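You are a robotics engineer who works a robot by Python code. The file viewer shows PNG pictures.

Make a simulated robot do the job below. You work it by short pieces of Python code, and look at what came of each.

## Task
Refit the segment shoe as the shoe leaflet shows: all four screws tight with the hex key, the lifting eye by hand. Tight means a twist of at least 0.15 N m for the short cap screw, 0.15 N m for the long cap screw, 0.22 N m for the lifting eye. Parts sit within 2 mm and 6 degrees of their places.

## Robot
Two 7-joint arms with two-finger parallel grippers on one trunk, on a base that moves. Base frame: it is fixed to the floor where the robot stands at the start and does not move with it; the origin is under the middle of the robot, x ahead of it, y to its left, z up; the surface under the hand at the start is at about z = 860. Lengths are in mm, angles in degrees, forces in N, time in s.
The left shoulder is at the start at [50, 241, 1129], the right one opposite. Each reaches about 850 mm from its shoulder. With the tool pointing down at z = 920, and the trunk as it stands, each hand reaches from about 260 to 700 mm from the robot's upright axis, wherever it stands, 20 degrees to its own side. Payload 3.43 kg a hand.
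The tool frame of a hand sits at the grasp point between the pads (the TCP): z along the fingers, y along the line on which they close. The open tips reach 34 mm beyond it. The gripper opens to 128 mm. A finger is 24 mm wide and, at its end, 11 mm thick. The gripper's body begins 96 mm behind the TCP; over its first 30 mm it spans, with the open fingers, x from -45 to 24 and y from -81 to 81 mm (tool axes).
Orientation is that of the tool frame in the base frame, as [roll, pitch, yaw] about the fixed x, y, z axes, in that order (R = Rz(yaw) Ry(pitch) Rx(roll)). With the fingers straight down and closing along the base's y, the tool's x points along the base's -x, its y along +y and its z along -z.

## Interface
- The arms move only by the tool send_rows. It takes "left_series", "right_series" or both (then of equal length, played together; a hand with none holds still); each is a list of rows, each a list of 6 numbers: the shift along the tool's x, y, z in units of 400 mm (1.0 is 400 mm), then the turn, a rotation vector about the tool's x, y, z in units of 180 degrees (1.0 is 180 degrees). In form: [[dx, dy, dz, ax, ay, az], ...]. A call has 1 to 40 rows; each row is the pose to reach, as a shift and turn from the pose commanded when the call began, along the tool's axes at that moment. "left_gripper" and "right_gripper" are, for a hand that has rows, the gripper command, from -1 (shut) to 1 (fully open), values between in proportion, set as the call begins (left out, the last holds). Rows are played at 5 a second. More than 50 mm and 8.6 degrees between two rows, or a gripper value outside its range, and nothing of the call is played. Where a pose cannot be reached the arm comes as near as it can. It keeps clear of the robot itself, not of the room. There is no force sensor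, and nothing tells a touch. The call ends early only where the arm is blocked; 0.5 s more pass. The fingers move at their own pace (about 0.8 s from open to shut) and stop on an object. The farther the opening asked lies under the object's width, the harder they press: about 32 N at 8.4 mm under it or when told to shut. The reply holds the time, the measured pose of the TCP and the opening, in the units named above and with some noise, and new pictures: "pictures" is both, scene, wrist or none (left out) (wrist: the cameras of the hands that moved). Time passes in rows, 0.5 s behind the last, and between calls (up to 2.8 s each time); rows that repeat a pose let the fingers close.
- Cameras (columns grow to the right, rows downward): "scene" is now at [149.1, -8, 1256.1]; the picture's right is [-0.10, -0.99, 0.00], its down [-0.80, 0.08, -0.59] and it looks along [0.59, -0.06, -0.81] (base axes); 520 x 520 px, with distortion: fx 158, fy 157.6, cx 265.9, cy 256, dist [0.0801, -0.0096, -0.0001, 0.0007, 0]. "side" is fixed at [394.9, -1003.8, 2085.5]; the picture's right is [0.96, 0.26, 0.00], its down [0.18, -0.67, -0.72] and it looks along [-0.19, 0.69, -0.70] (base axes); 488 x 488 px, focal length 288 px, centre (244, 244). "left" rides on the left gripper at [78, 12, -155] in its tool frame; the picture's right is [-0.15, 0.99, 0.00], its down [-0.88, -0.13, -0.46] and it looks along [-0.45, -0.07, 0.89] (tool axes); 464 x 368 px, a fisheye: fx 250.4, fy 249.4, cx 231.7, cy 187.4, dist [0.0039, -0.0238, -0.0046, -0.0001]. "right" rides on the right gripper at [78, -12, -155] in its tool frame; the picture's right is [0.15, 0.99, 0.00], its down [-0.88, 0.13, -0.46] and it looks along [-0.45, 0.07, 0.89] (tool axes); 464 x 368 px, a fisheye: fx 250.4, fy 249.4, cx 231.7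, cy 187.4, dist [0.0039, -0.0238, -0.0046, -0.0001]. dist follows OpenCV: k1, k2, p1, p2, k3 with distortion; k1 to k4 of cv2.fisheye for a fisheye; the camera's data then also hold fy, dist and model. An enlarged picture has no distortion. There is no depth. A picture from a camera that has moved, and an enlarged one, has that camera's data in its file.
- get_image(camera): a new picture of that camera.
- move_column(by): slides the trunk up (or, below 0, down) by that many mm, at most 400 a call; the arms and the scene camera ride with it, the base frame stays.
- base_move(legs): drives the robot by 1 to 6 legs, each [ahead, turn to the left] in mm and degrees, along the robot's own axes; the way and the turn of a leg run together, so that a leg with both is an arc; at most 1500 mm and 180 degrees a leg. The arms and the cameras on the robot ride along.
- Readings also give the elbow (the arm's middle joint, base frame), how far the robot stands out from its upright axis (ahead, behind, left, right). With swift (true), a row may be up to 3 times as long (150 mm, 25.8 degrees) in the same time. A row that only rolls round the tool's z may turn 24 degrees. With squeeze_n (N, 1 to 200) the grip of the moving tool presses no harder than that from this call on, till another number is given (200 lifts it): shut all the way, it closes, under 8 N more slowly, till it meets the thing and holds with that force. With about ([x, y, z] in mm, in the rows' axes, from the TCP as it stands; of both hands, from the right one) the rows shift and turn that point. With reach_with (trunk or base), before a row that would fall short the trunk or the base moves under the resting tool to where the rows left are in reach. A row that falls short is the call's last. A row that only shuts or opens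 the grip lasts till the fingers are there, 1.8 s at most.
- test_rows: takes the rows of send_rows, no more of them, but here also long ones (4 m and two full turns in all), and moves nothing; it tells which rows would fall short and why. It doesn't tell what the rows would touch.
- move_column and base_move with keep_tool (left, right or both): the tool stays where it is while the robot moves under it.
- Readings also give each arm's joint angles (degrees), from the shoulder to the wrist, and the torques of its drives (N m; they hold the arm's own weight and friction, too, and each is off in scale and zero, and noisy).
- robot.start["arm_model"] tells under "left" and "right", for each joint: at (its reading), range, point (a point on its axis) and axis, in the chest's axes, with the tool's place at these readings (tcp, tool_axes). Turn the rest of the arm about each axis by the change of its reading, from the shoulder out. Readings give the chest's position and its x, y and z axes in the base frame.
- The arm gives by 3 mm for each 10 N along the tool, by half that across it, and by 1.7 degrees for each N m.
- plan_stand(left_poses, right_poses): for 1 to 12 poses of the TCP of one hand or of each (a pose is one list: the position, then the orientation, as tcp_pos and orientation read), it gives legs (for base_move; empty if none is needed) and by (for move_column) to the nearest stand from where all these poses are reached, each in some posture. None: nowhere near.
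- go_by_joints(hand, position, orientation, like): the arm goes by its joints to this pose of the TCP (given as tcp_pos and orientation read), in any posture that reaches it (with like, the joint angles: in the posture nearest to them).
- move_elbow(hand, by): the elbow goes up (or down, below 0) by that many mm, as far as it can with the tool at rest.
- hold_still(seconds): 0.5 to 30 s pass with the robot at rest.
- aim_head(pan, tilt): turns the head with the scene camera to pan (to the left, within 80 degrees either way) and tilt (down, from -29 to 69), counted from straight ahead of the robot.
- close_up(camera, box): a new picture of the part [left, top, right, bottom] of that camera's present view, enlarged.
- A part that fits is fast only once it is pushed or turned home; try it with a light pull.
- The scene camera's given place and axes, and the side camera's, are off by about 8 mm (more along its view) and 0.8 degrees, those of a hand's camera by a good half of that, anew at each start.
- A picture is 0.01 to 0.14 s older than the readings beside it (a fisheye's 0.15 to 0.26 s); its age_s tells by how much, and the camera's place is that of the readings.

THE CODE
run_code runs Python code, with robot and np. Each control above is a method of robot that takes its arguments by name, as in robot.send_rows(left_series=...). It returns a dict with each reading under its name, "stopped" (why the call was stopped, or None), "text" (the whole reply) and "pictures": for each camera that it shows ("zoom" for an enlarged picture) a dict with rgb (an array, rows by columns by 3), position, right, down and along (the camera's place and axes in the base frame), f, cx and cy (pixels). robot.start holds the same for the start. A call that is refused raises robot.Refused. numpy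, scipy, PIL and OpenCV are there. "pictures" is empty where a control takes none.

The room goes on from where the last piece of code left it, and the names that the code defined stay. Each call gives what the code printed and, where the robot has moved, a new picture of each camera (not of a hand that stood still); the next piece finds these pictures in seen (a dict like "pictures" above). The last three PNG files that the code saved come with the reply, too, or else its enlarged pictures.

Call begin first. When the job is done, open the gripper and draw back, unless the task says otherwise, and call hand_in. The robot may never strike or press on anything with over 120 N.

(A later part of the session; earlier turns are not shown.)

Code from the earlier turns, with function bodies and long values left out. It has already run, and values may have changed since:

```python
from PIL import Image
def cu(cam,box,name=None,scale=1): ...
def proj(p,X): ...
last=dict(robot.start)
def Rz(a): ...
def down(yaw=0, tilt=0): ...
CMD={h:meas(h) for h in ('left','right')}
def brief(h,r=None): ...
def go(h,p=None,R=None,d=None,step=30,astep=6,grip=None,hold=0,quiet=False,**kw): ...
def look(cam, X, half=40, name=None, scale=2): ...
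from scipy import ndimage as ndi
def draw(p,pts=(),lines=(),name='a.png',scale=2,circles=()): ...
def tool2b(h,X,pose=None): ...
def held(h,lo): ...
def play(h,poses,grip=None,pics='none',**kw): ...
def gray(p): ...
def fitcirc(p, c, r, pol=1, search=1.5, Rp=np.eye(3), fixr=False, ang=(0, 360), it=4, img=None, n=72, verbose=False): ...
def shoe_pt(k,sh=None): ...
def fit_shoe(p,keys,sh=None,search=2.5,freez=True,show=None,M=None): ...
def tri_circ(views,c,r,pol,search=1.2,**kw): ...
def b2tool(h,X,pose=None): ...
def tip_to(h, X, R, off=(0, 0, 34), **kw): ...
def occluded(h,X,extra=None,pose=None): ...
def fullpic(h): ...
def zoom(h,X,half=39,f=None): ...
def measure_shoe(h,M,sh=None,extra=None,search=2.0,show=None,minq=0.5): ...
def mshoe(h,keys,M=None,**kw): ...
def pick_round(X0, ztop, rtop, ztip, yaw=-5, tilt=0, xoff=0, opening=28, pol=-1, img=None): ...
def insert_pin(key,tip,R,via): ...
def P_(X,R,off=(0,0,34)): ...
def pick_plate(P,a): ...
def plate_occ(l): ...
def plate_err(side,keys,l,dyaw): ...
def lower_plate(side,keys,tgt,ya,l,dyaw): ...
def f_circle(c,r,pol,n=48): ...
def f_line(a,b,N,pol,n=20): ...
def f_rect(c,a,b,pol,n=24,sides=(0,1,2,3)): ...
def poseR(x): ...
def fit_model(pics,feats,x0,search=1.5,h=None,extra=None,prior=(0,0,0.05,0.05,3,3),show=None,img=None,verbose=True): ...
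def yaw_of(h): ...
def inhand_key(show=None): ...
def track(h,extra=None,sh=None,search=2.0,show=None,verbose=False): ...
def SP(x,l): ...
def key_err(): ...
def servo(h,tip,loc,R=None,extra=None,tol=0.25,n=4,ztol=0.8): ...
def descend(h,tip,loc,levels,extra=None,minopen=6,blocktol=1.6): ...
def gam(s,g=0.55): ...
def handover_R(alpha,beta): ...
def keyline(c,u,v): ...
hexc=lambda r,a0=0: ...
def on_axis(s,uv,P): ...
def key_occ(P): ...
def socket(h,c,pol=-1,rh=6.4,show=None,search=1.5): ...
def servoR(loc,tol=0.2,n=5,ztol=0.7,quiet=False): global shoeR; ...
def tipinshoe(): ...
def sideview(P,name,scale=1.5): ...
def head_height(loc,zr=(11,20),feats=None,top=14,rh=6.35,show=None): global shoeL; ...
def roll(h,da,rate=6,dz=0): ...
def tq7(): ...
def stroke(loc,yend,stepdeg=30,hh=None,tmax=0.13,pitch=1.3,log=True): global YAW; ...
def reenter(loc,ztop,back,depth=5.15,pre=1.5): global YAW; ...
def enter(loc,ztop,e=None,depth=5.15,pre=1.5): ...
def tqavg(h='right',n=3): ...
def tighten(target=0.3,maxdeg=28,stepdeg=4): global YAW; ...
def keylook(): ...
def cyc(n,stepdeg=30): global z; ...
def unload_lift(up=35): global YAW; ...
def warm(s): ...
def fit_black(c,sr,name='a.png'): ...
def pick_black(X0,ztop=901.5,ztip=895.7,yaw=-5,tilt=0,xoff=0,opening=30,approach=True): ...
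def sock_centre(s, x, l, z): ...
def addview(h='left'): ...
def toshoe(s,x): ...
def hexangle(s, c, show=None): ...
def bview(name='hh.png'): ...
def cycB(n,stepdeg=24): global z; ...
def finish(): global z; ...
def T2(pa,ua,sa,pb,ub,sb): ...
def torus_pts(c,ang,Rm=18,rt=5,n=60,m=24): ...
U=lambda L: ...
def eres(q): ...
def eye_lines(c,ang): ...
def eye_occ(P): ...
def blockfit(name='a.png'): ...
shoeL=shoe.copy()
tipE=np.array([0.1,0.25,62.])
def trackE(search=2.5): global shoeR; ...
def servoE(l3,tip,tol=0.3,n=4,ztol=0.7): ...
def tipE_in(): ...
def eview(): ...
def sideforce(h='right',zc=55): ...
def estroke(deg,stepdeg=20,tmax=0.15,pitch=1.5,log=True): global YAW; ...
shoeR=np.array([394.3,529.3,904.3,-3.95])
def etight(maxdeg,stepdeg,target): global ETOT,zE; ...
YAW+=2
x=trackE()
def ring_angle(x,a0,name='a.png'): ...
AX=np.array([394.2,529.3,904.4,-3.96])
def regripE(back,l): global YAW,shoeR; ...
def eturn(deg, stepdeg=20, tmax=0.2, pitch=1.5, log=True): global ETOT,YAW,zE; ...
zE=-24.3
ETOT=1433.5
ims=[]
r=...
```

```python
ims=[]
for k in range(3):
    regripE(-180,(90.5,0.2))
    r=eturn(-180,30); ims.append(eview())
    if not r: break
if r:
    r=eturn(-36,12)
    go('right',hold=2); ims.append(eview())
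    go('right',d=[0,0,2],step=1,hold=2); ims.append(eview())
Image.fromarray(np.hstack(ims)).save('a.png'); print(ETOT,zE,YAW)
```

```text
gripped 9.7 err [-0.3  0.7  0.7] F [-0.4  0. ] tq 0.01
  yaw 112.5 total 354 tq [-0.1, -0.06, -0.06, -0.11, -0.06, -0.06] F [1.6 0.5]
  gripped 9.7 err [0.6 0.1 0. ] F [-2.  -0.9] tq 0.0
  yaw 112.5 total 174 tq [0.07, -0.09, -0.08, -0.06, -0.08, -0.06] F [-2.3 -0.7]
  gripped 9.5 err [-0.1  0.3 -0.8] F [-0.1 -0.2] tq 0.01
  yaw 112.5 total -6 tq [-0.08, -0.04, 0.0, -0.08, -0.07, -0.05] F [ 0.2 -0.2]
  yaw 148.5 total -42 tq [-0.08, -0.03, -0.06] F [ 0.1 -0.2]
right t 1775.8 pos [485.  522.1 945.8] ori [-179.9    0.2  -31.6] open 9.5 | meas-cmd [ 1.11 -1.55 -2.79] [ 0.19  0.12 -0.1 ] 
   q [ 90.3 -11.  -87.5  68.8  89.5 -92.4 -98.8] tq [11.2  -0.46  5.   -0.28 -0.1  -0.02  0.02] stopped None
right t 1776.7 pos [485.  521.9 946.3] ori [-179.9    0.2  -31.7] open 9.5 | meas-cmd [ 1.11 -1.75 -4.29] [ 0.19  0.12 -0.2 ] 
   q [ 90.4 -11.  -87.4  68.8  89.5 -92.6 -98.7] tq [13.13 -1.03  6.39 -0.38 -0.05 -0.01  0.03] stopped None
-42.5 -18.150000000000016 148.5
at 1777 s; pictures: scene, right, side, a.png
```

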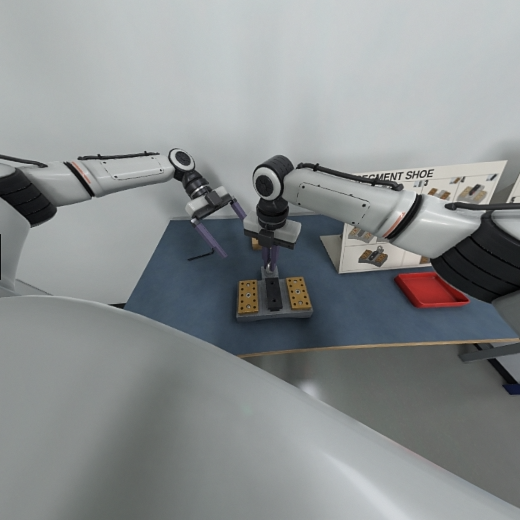

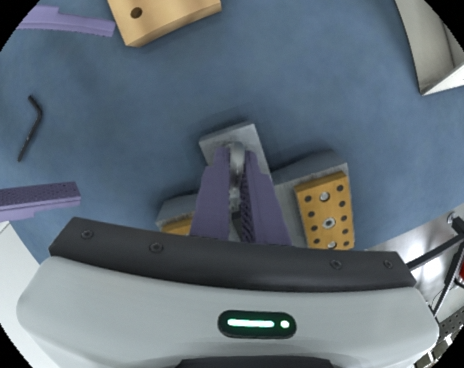

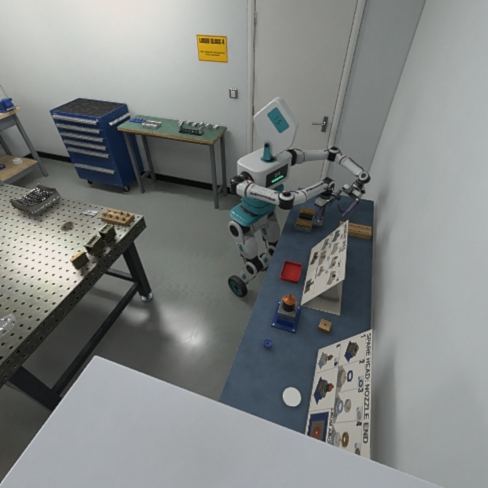

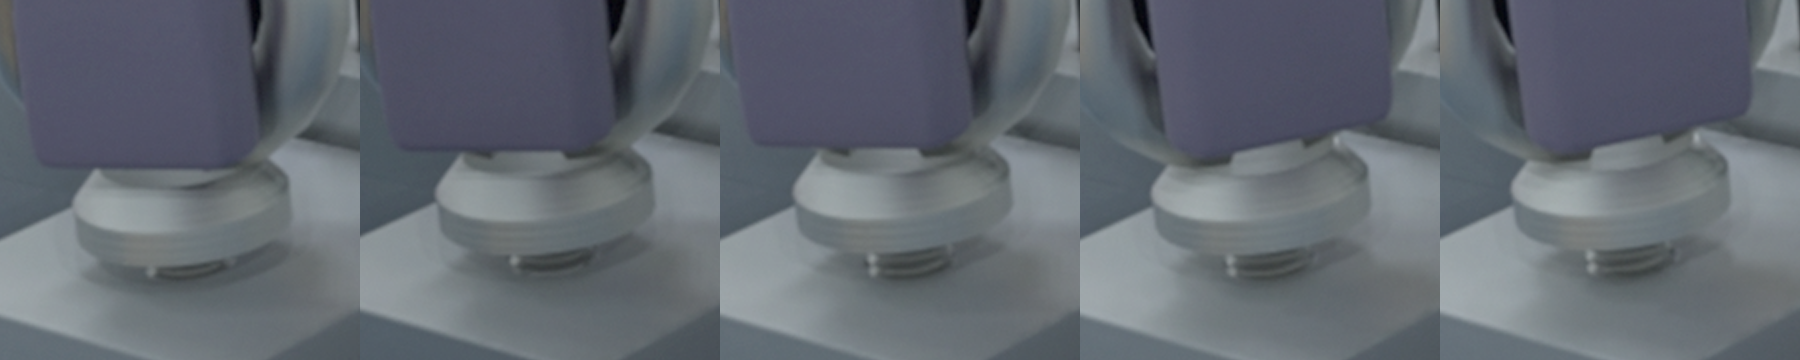

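```python
ims=[eview()]
go('right',d=[0,0,2],step=1,hold=2); ims.append(eview())
Image.fromarray(np.hstack(ims)).save('a.png')
```

```text
right t 1777.6 pos [485.3 522.4 950.2] ori [-179.9    0.2  -31.7] open 9.5 | meas-cmd [ 1.41 -1.25 -2.39] [ 0.19  0.12 -0.2 ] 
   q [ 90.5 -11.  -87.2  68.7  89.6 -92.8 -98.7] tq [12.54 -0.72  6.33 -0.79 -0.11  0.03 -0.03] stopped None
at 1778 s; pictures: scene, side, a.png
```

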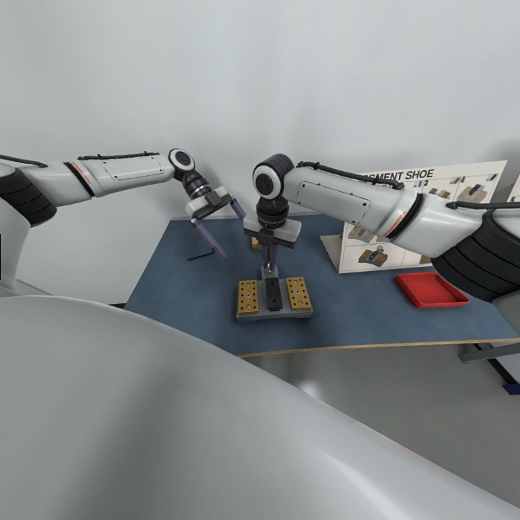

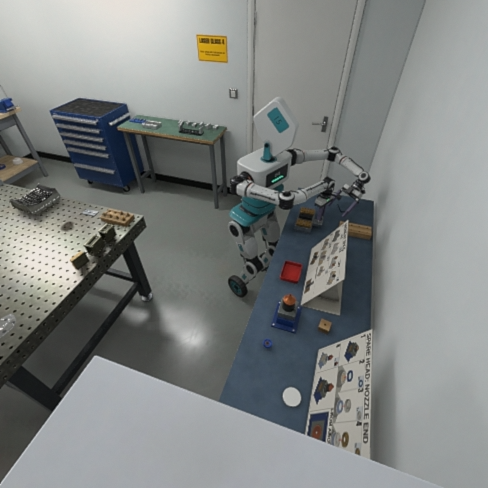

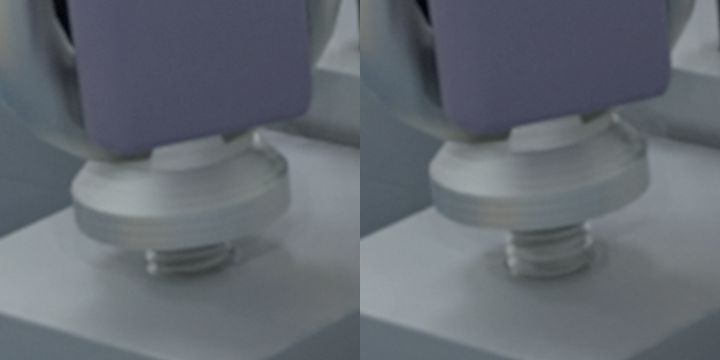

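```python
go('right',d=[0,0,8.5],step=1.5,hold=1,quiet=True); held('right',8)
roll('right',83-YAW,8); YAW=83.; go('right',hold=3,quiet=True)
shoeR=AX.copy(); x,e=servoE([89.45,0.0,-7],tipE,n=3)
ims=[eview()]; zc=-7-e[2]
for zt in (-11,-14,-17,-18.7,-20):
    go('right',d=[0,0,zt-zc],step=1,hold=2,quiet=True); zc=zt; held('right',6)
    shoeR=AX.copy(); l,x=tipE_in(); F=sideforce(); print(zt,l,'lag %.2f'%(l[2]-zt),last['right_joint torques'],F.round(1)); ims.append(eview())
    if l[2]-zt>1.2 and zt<-15: break
    if l[2]-zt>1.8: break
Image.fromarray(np.hstack(ims)).save('a.png'); print(yaw_of('right'),last['right_orientation'],x)
```

```text
shoe [393.66 528.94 907.05  -3.79   0.23   0.62] err [-0.8  -0.53 -0.03]
  shoe [393.24 529.59 906.39  -3.81   0.23   0.63] err [-0.66  0.47 -0.68]
  shoe [393.75 529.73 906.19  -3.83   0.27   0.68] err [ 0.3   0.24 -0.49]
  shoe [393.66 529.03 906.33  -3.78   0.27   0.58] err [ 0.02 -0.54  0.15]
-11 [ 89.85   0.63 -10.1 ] lag 0.90 [11.69, 0.22, 5.64, -0.12, 0.23, -0.2, 0.03] [-1. -0.]
-14 [ 89.91   0.43 -13.4 ] lag 0.60 [12.44, 0.32, 6.32, -0.84, -0.02, -0.06, 0.0] [-0.1 -0.2]
-17 [ 90.02   0.5  -16.18] lag 0.82 [12.56, -0.62, 7.04, -0.55, 0.26, -0.08, 0.0] [-0.9  0.4]
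-18.7 [ 90.23   0.32 -17.12] lag 1.58 [11.09, -1.43, 5.98, 0.13, 0.62, 0.19, 0.01] [-1.2  1.9]
82.99999999999993 [-179.9, -0.1, -97.1] [392.98 529.33 904.89  -3.83   0.29   0.67]
at 1789 s; pictures: scene, right, side, a.png
```

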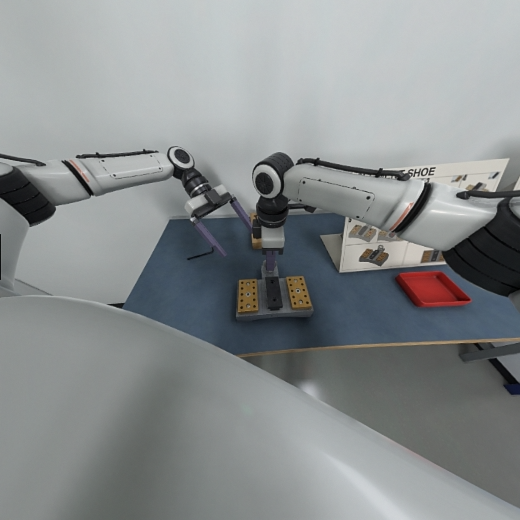

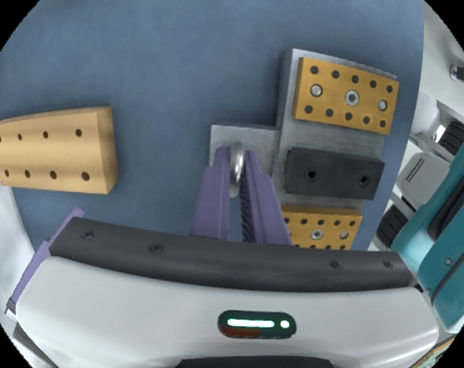

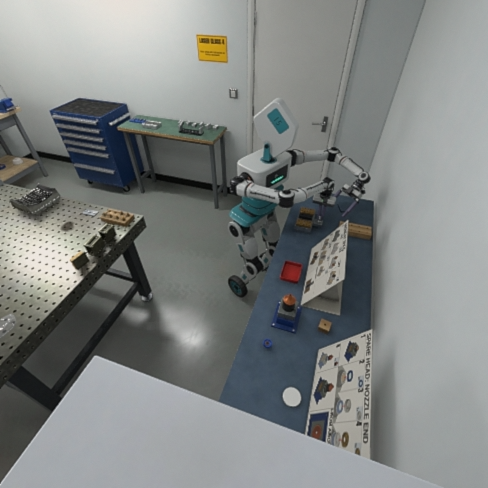

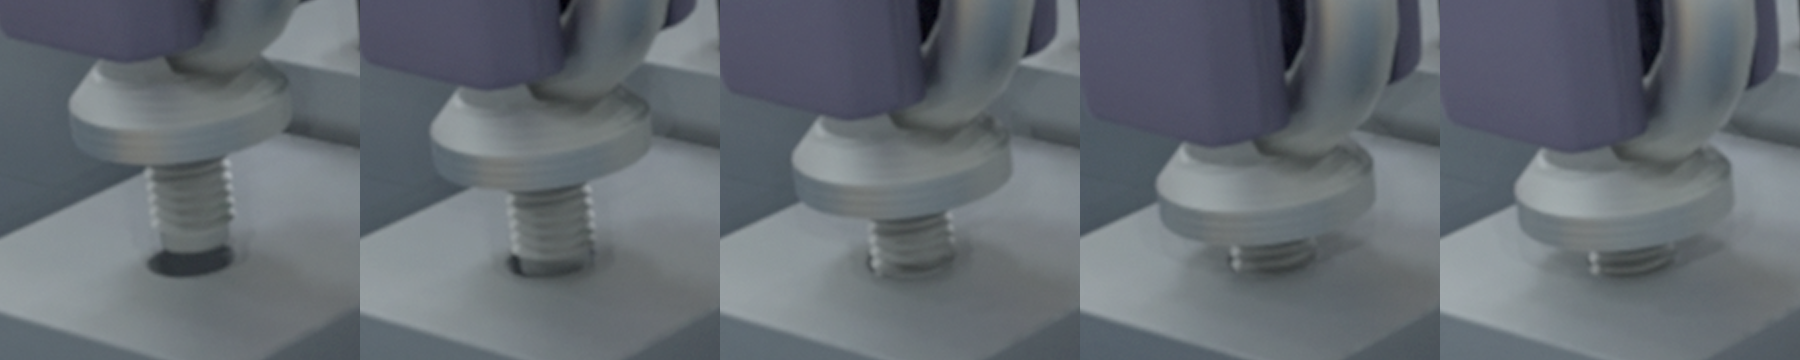

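```python
go('right',d=[0.2,-0.3,-0.6],step=1,hold=2,quiet=True)
ETOT=0; zE=-18.4; ims=[eview()]
r=eturn(157,20); ims.append(eview())
for k in range(2):
    if not r: break
    regripE(180,(89.4,0.3)); r=eturn(180,30); ims.append(eview())
Image.fromarray(np.hstack(ims)).save('a.png'); print(ETOT,zE,YAW)
```

```text
yaw -74.0 total 157 tq [0.09, 0.08, 0.08, 0.07, 0.05, 0.08, 0.08, 0.1] F [-1.8  0.6]
  gripped 9.9 err [ 0.2 -0.2 -0.1] F [-0.4 -0.7] tq 0.07
  yaw -74.0 total 337 tq [0.09, 0.08, 0.08, 0.1, 0.07, 0.08] F [-0.1  0.6]
  gripped 9.5 err [-0.5 -0.3  0.1] F [-0.2 -0.1] tq 0.03
  yaw -74.0 total 517 tq [0.06, 0.07, 0.06, 0.05, 0.09, 0.06] F [ 0.4 -0.8]
517 -20.554166666666656 -74.0
at 1833 s; pictures: scene, right, side, a.png
```

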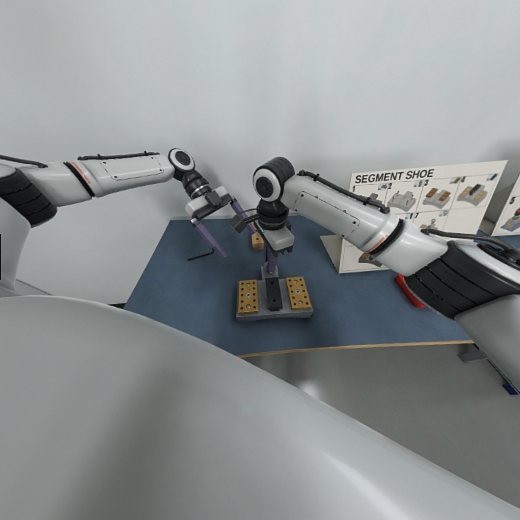

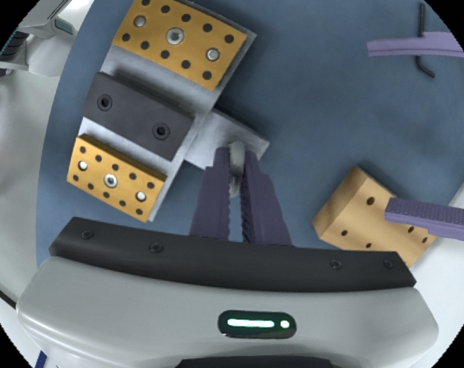

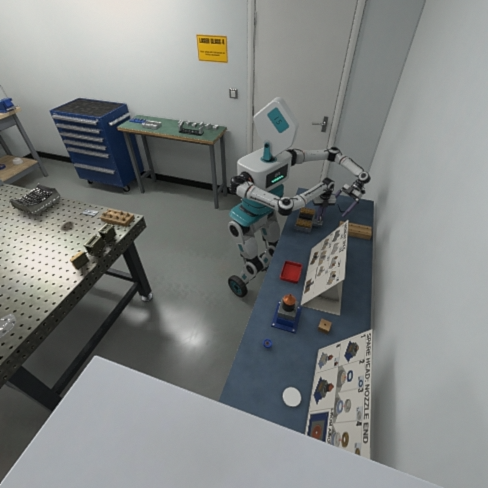

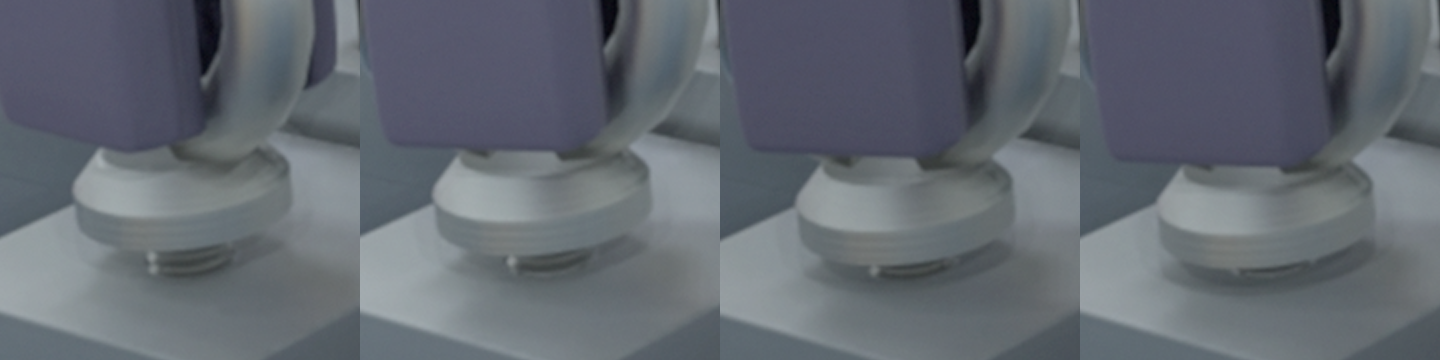

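```python
ims=[]
for k in range(4):
    regripE(180,(89.4,0.3)); r=eturn(180,30); ims.append(eview())
    if not r: break
if r:
    regripE(180,(89.4,0.3)); r=eturn(120,20,tmax=0.16)
    if r: r=eturn(40,8,tmax=0.16)
    ims.append(eview())
Image.fromarray(np.hstack(ims)).save('a.png'); print(r,ETOT,zE,YAW,last['right_elbow'])
```

```text
gripped 9.8 err [-0.2 -0.4 -0.4] F [0.5 0.2] tq 0.02
  yaw -74.0 total 697 tq [0.07, 0.08, 0.06, 0.05, 0.08, 0.07] F [ 0.2 -0. ]
  fit rejected [395.03 528.57 906.94  -4.06  -0.13   0.5 ]
  gripped 9.7 err [ 0.2 -0.7 -1.8] F [-0.  -0.2] tq -0.01
  yaw -74.0 total 877 tq [0.05, 0.08, 0.08, 0.08, 0.06, 0.07] F [ 0.7 -0.8]
  gripped 9.7 err [ 0.4 -0.  -0.4] F [-1.4 -0.5] tq 0.0
  yaw -74.0 total 1057 tq [0.08, 0.09, -0.03, 0.11, 0.08, 0.01] F [-0.6 -2.1]
  gripped 9.6 err [-0.   0.2 -1. ] F [-0.2 -0.1] tq 0.01
  yaw -74.0 total 1237 tq [0.07, 0.09, 0.09, 0.1, 0.07, 0.1] F [ 0.3 -0. ]
  gripped 9.5 err [-0.3 -0.1 -0.8] F [1.3 0.4] tq 0.03
  yaw -14.0 total 1357 tq [0.09, 0.07, 0.08, 0.1, 0.1, 0.07] F [-0.5 -2.3]
  yaw -54.0 total 1397 tq [0.08, 0.1, 0.07, 0.09, 0.08] F [ 0.5 -0.1]
True 1397 -24.220833333333324 -54.0 [274.2, 312.3, 1130.4]
at 1927 s; pictures: scene, right, side, a.png
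```

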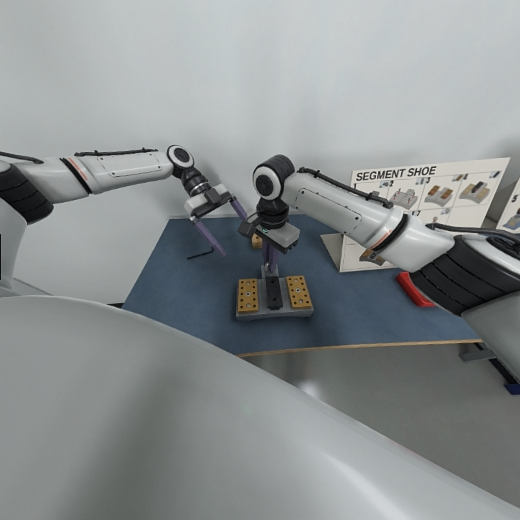

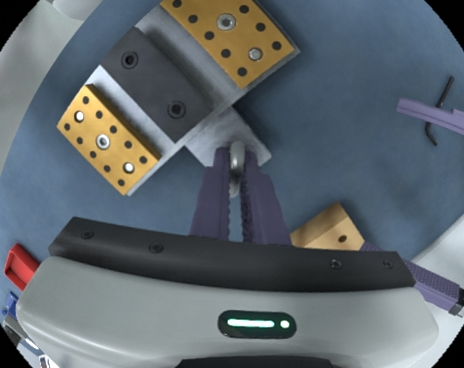

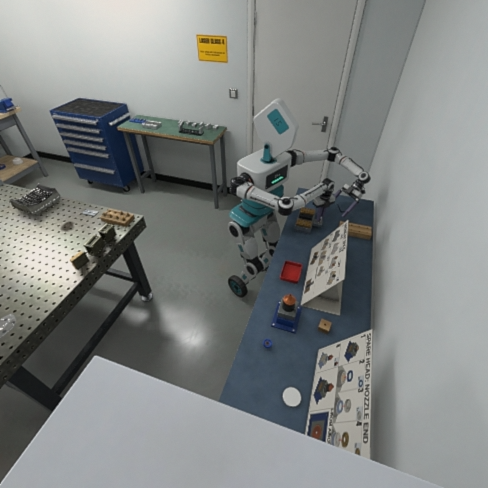

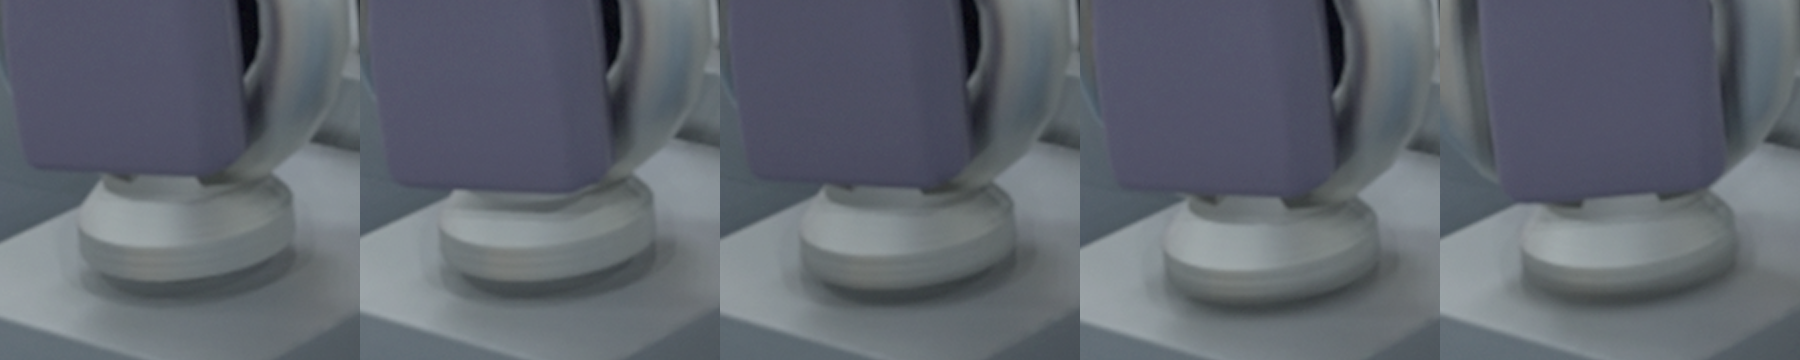

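```python
regripE(180,(89.5,0.1))
t=etight(35,5,0.36)
print(YAW,t)
```

```text
gripped 9.8 err [-0.1 -0.2 -0.5] F [-0.  0.] tq 0.02

yaw 121 total 1402 tq 0.07 (first 0.11) open 9.8 F [2.5 0.1]
yaw 116 total 1407 tq 0.04 (first 0.08) open 9.8 F [0.2 0.1]
yaw 111 total 1412 tq 0.04 (first 0.08) open 9.8 F [0.1 0.2]
yaw 106 total 1417 tq 0.14 (first 0.16) open 9.8 F [-0.   0.1]
yaw 101 total 1422 tq 0.21 (first 0.23) open 9.8 F [-0.1 -0. ]
yaw 96 total 1427 tq 0.28 (first 0.29) open 9.8 F [-0.1 -0.1]
yaw 91 total 1432 tq 0.34 (first 0.38) open 9.8 F [-0.1 -0.3]
91.0 0.34
at 1945 s; pictures: scene, right, side, 3826_zoom.png, 3829_zoom.png, 3830_zoom.png
```

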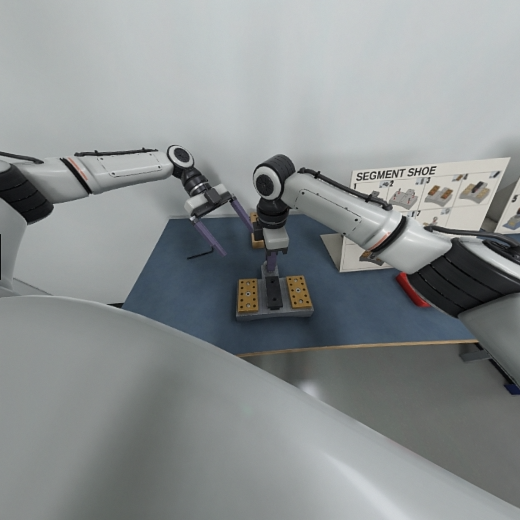

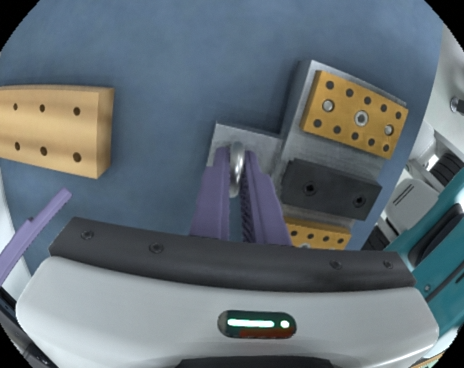

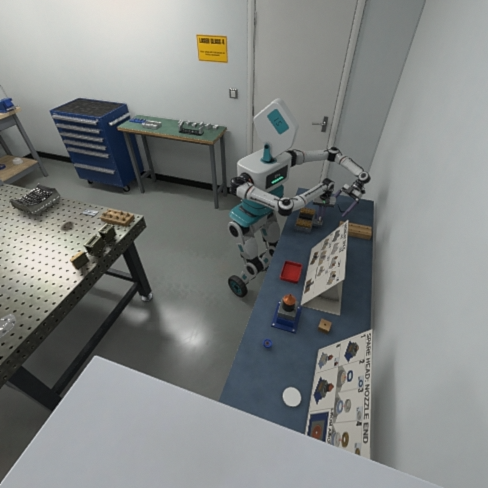

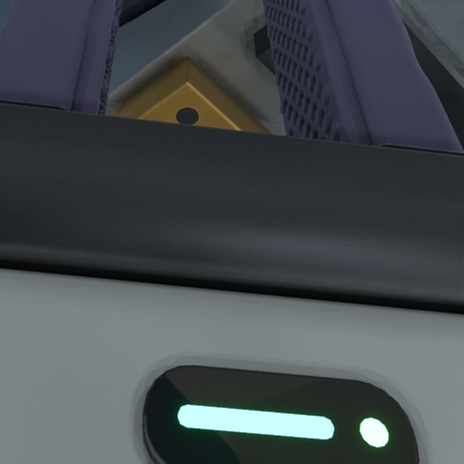

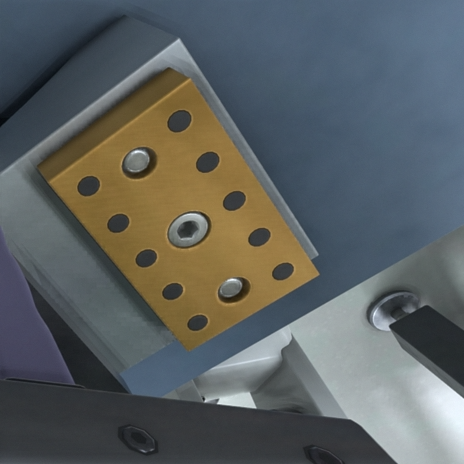

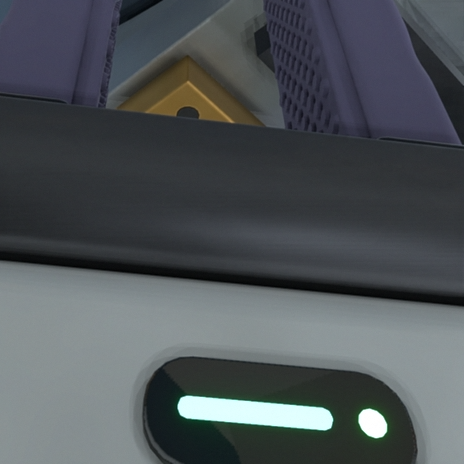

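```python
t=etight(5,2.5,0.5); t=etight(0.7,0.7,0.5) if False else t
go('right',grip=36,hold=5)
go('right',d=[0,0,22],step=6,hold=4,quiet=True)
shoeR=AX.copy(); x=trackE(3); print(x)
aR=ring_angle(x,87)
sideview(shoe_pt([90,0,0],shoeL),'b.png',2)
```

```text
yaw 88 total 1434 tq 0.40 (first 0.45) open 9.8 F [0.  0.2]
yaw 86 total 1437 tq 0.43 (first 0.44) open 9.8 F [-0.2 -0.1]
right t 1948.8 pos [484.2 521.9 941.6] ori [180.    0.1 -94. ] open 35.7 | meas-cmd [ 0.43 -1.51 -1.28] [ 0.1  -0.01 -0.  ] 
   q [  82.2  -11.7  -77.6   69.2   77.8 -100.1  -37.2] tq [12.11 -1.98  5.81  0.94 -0.03 -0.03  0.01] stopped None
[393.59 528.65 904.79  -4.01   0.16   0.66]
ring angle 86.5 dx -0.3 score 4.35; against shoe long axis 0.5
at 1951 s; pictures: scene, right, side, a.png, b.png
```

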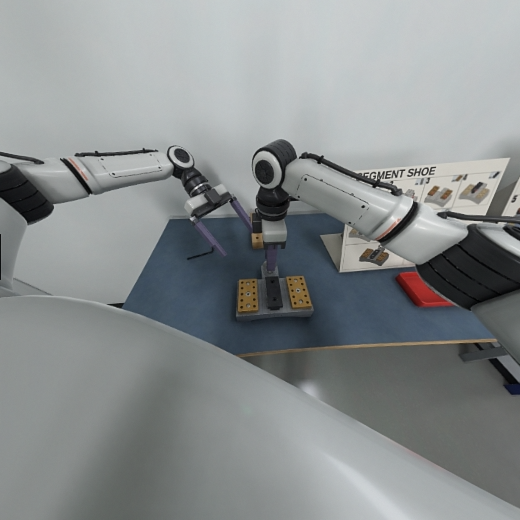

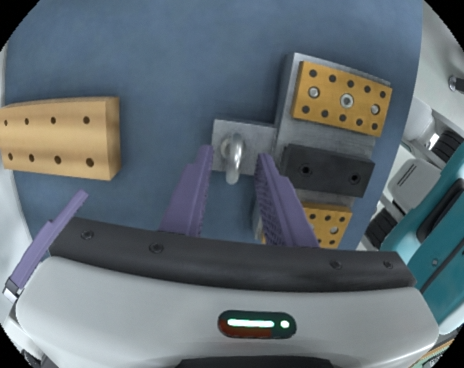

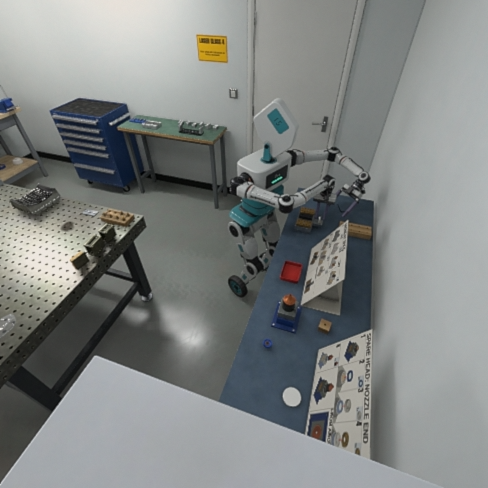

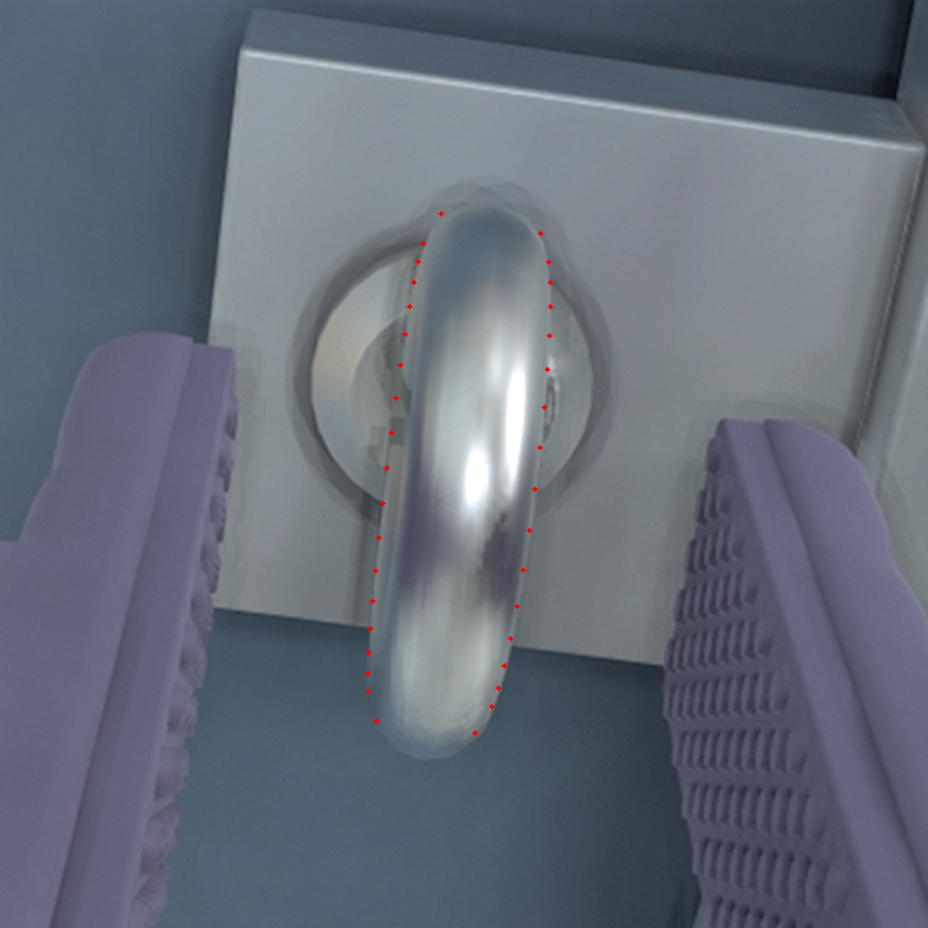

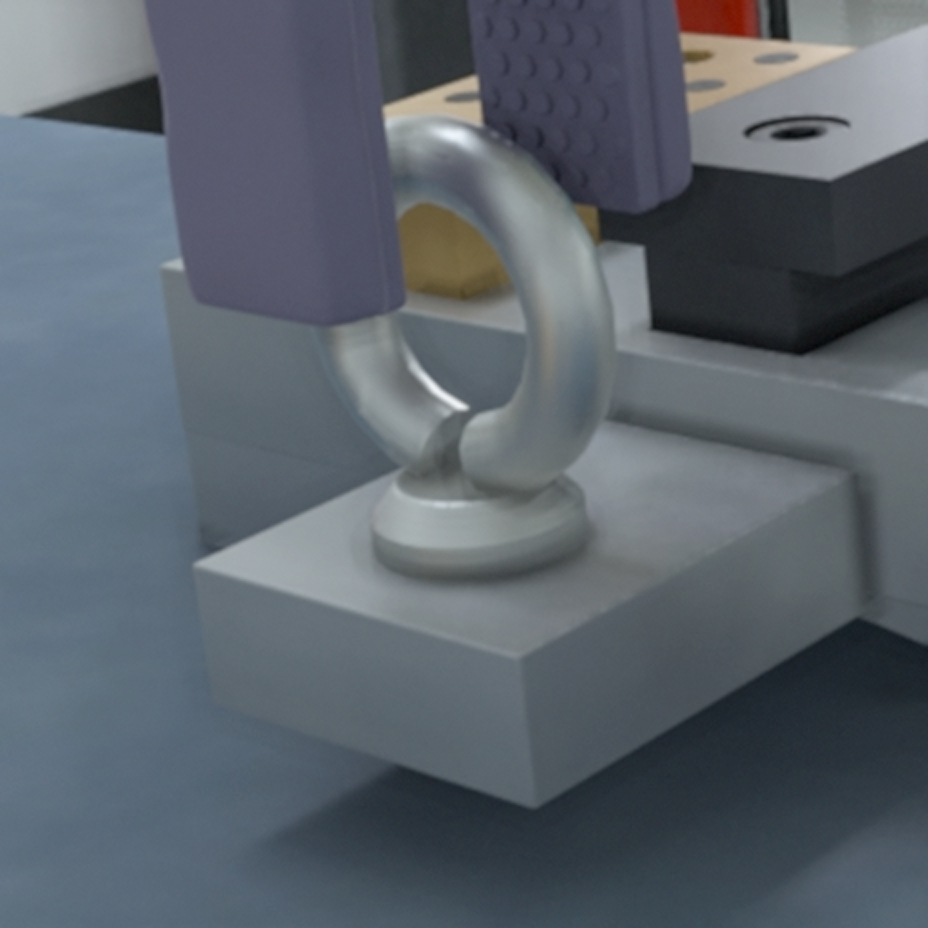

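```python
go('right',d=[0,0,60],step=12,quiet=True)
go('right',[455,520,1085],down(-4),step=15,astep=7,grip=128,hold=4,quiet=True)
shoeR=AX.copy(); x=track('right',None,sh=AX,search=3.5,verbose=True)
s=zoom('right',SP(x,[25,0,10]),105); draw(gam(s,0.8),name='a.png',scale=2)
go('right',[300,330,1120],down(-25),step=25,astep=6,quiet=True)
go('left',[570,680,1075],down(0,20),step=20,astep=6,quiet=True)
go('left',[430,760,1110],down(-35),step=25,astep=6,grip=128,hold=2)
brief('right')
p=look('scene',[430,530,900],60); draw(gam(p,0.8),name='b.png',scale=1.8)
p=cu('side',[240,180,390,440],'c.png',1.6)
```

```text
fit [395.2  529.86 904.46  -3.9    0.33  -0.29] n 480 med 0.061 | per feat -0.02(24) 0.04(24) 0.00(24) -0.00(24) -0.00(24) 0.02(24) -0.00(24) 0.04(24) -0.02(24) 0.02(24) -0.02(24) 0.02(24) 0.02(24) 0.02(24) 0.06(24) 0.02(24) 0.04(24) 0.00(24) 0.00(24) -0.02(24)
left t 1965.3 pos [ 429.4  759.7 1111.6] ori [180.    0.2 145.1] open 128.2 | meas-cmd [-0.6 -0.3  1.6] [-0.11 -0.16  0.1 ] 
   q [ 140.2   77.7  -99.2  132.9  126.2 -110.8   56.5] tq [ 5.71 -4.49  3.39 -2.61  0.2  -0.17 -0.15] stopped None
right t 1965.3 pos [ 301.4  329.9 1117.6] ori [179.9   0.1 154.8] open 128.0 | meas-cmd [ 1.4 -0.1 -2.4] [ 0.05 -0.13 -0.2 ] 
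   q [ 114.6   36.7  -82.2  110.6  117.  -103.1   73.4] tq [10.09 -1.69  5.61 -2.73 -0.02 -0.03  0.02] stopped None
at 1965 s; pictures: scene, right, left, side, a.png, b.png, c.png
```

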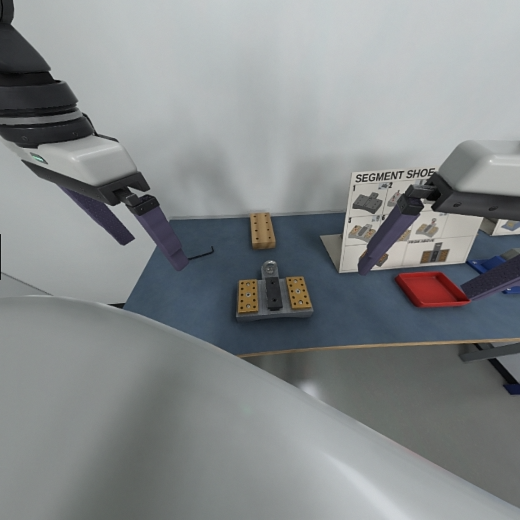

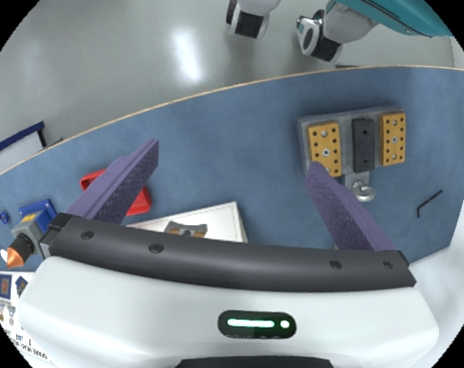

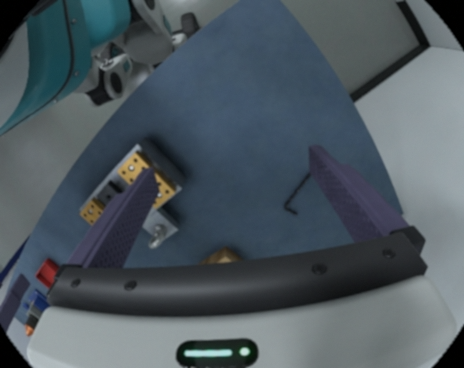

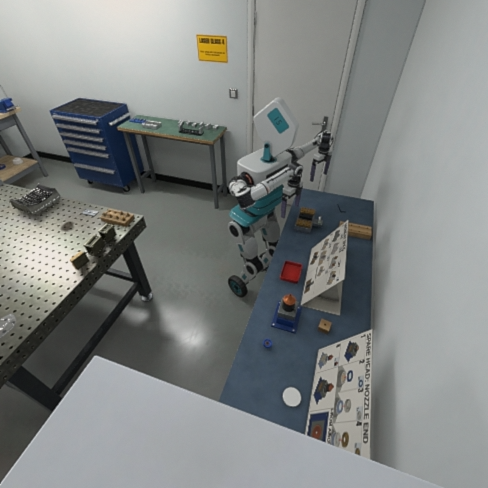

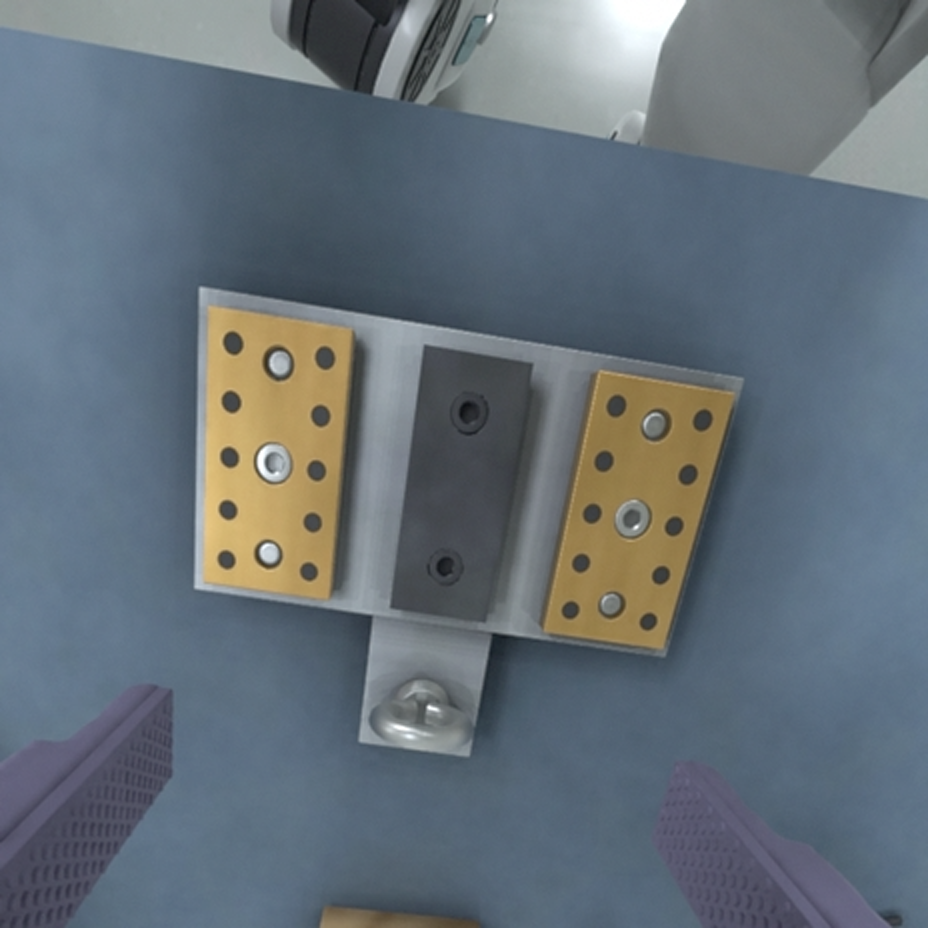

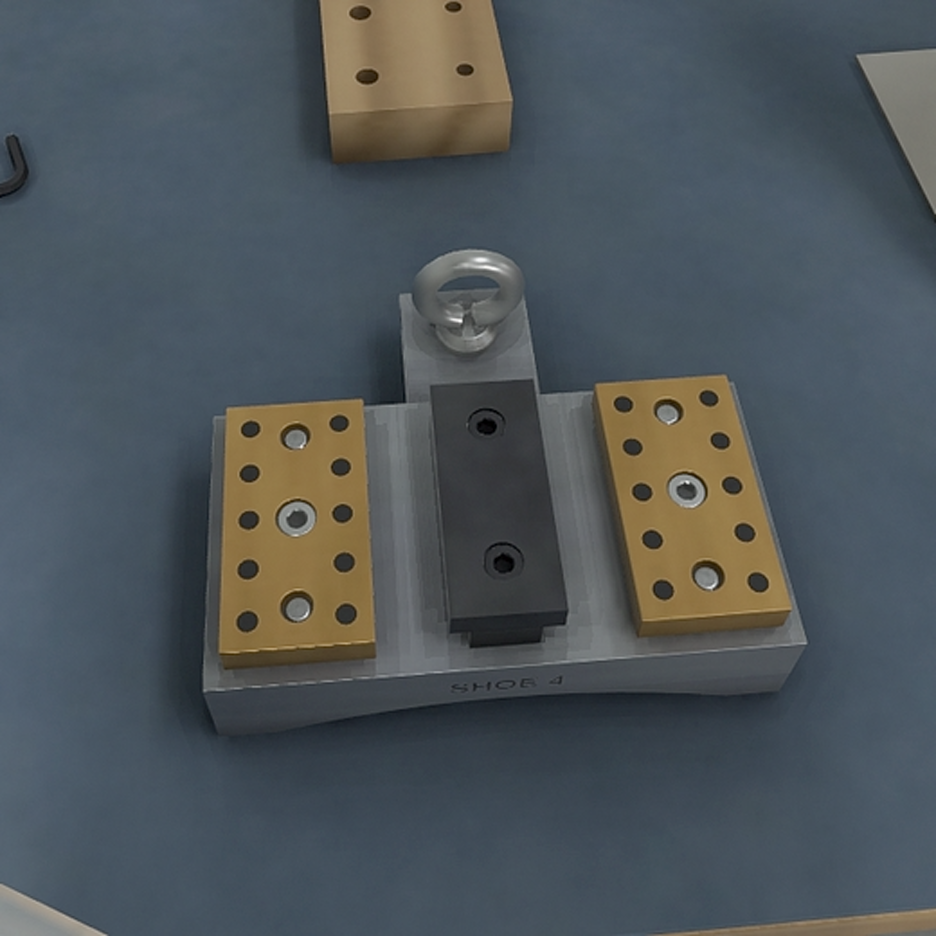

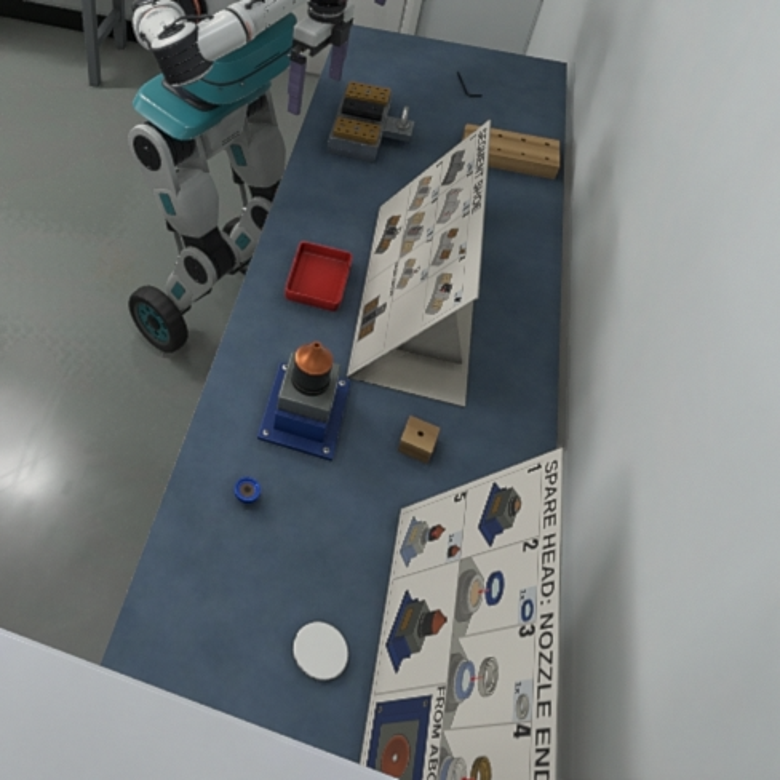

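Request:
hand_in()

```text
Handed in.
```

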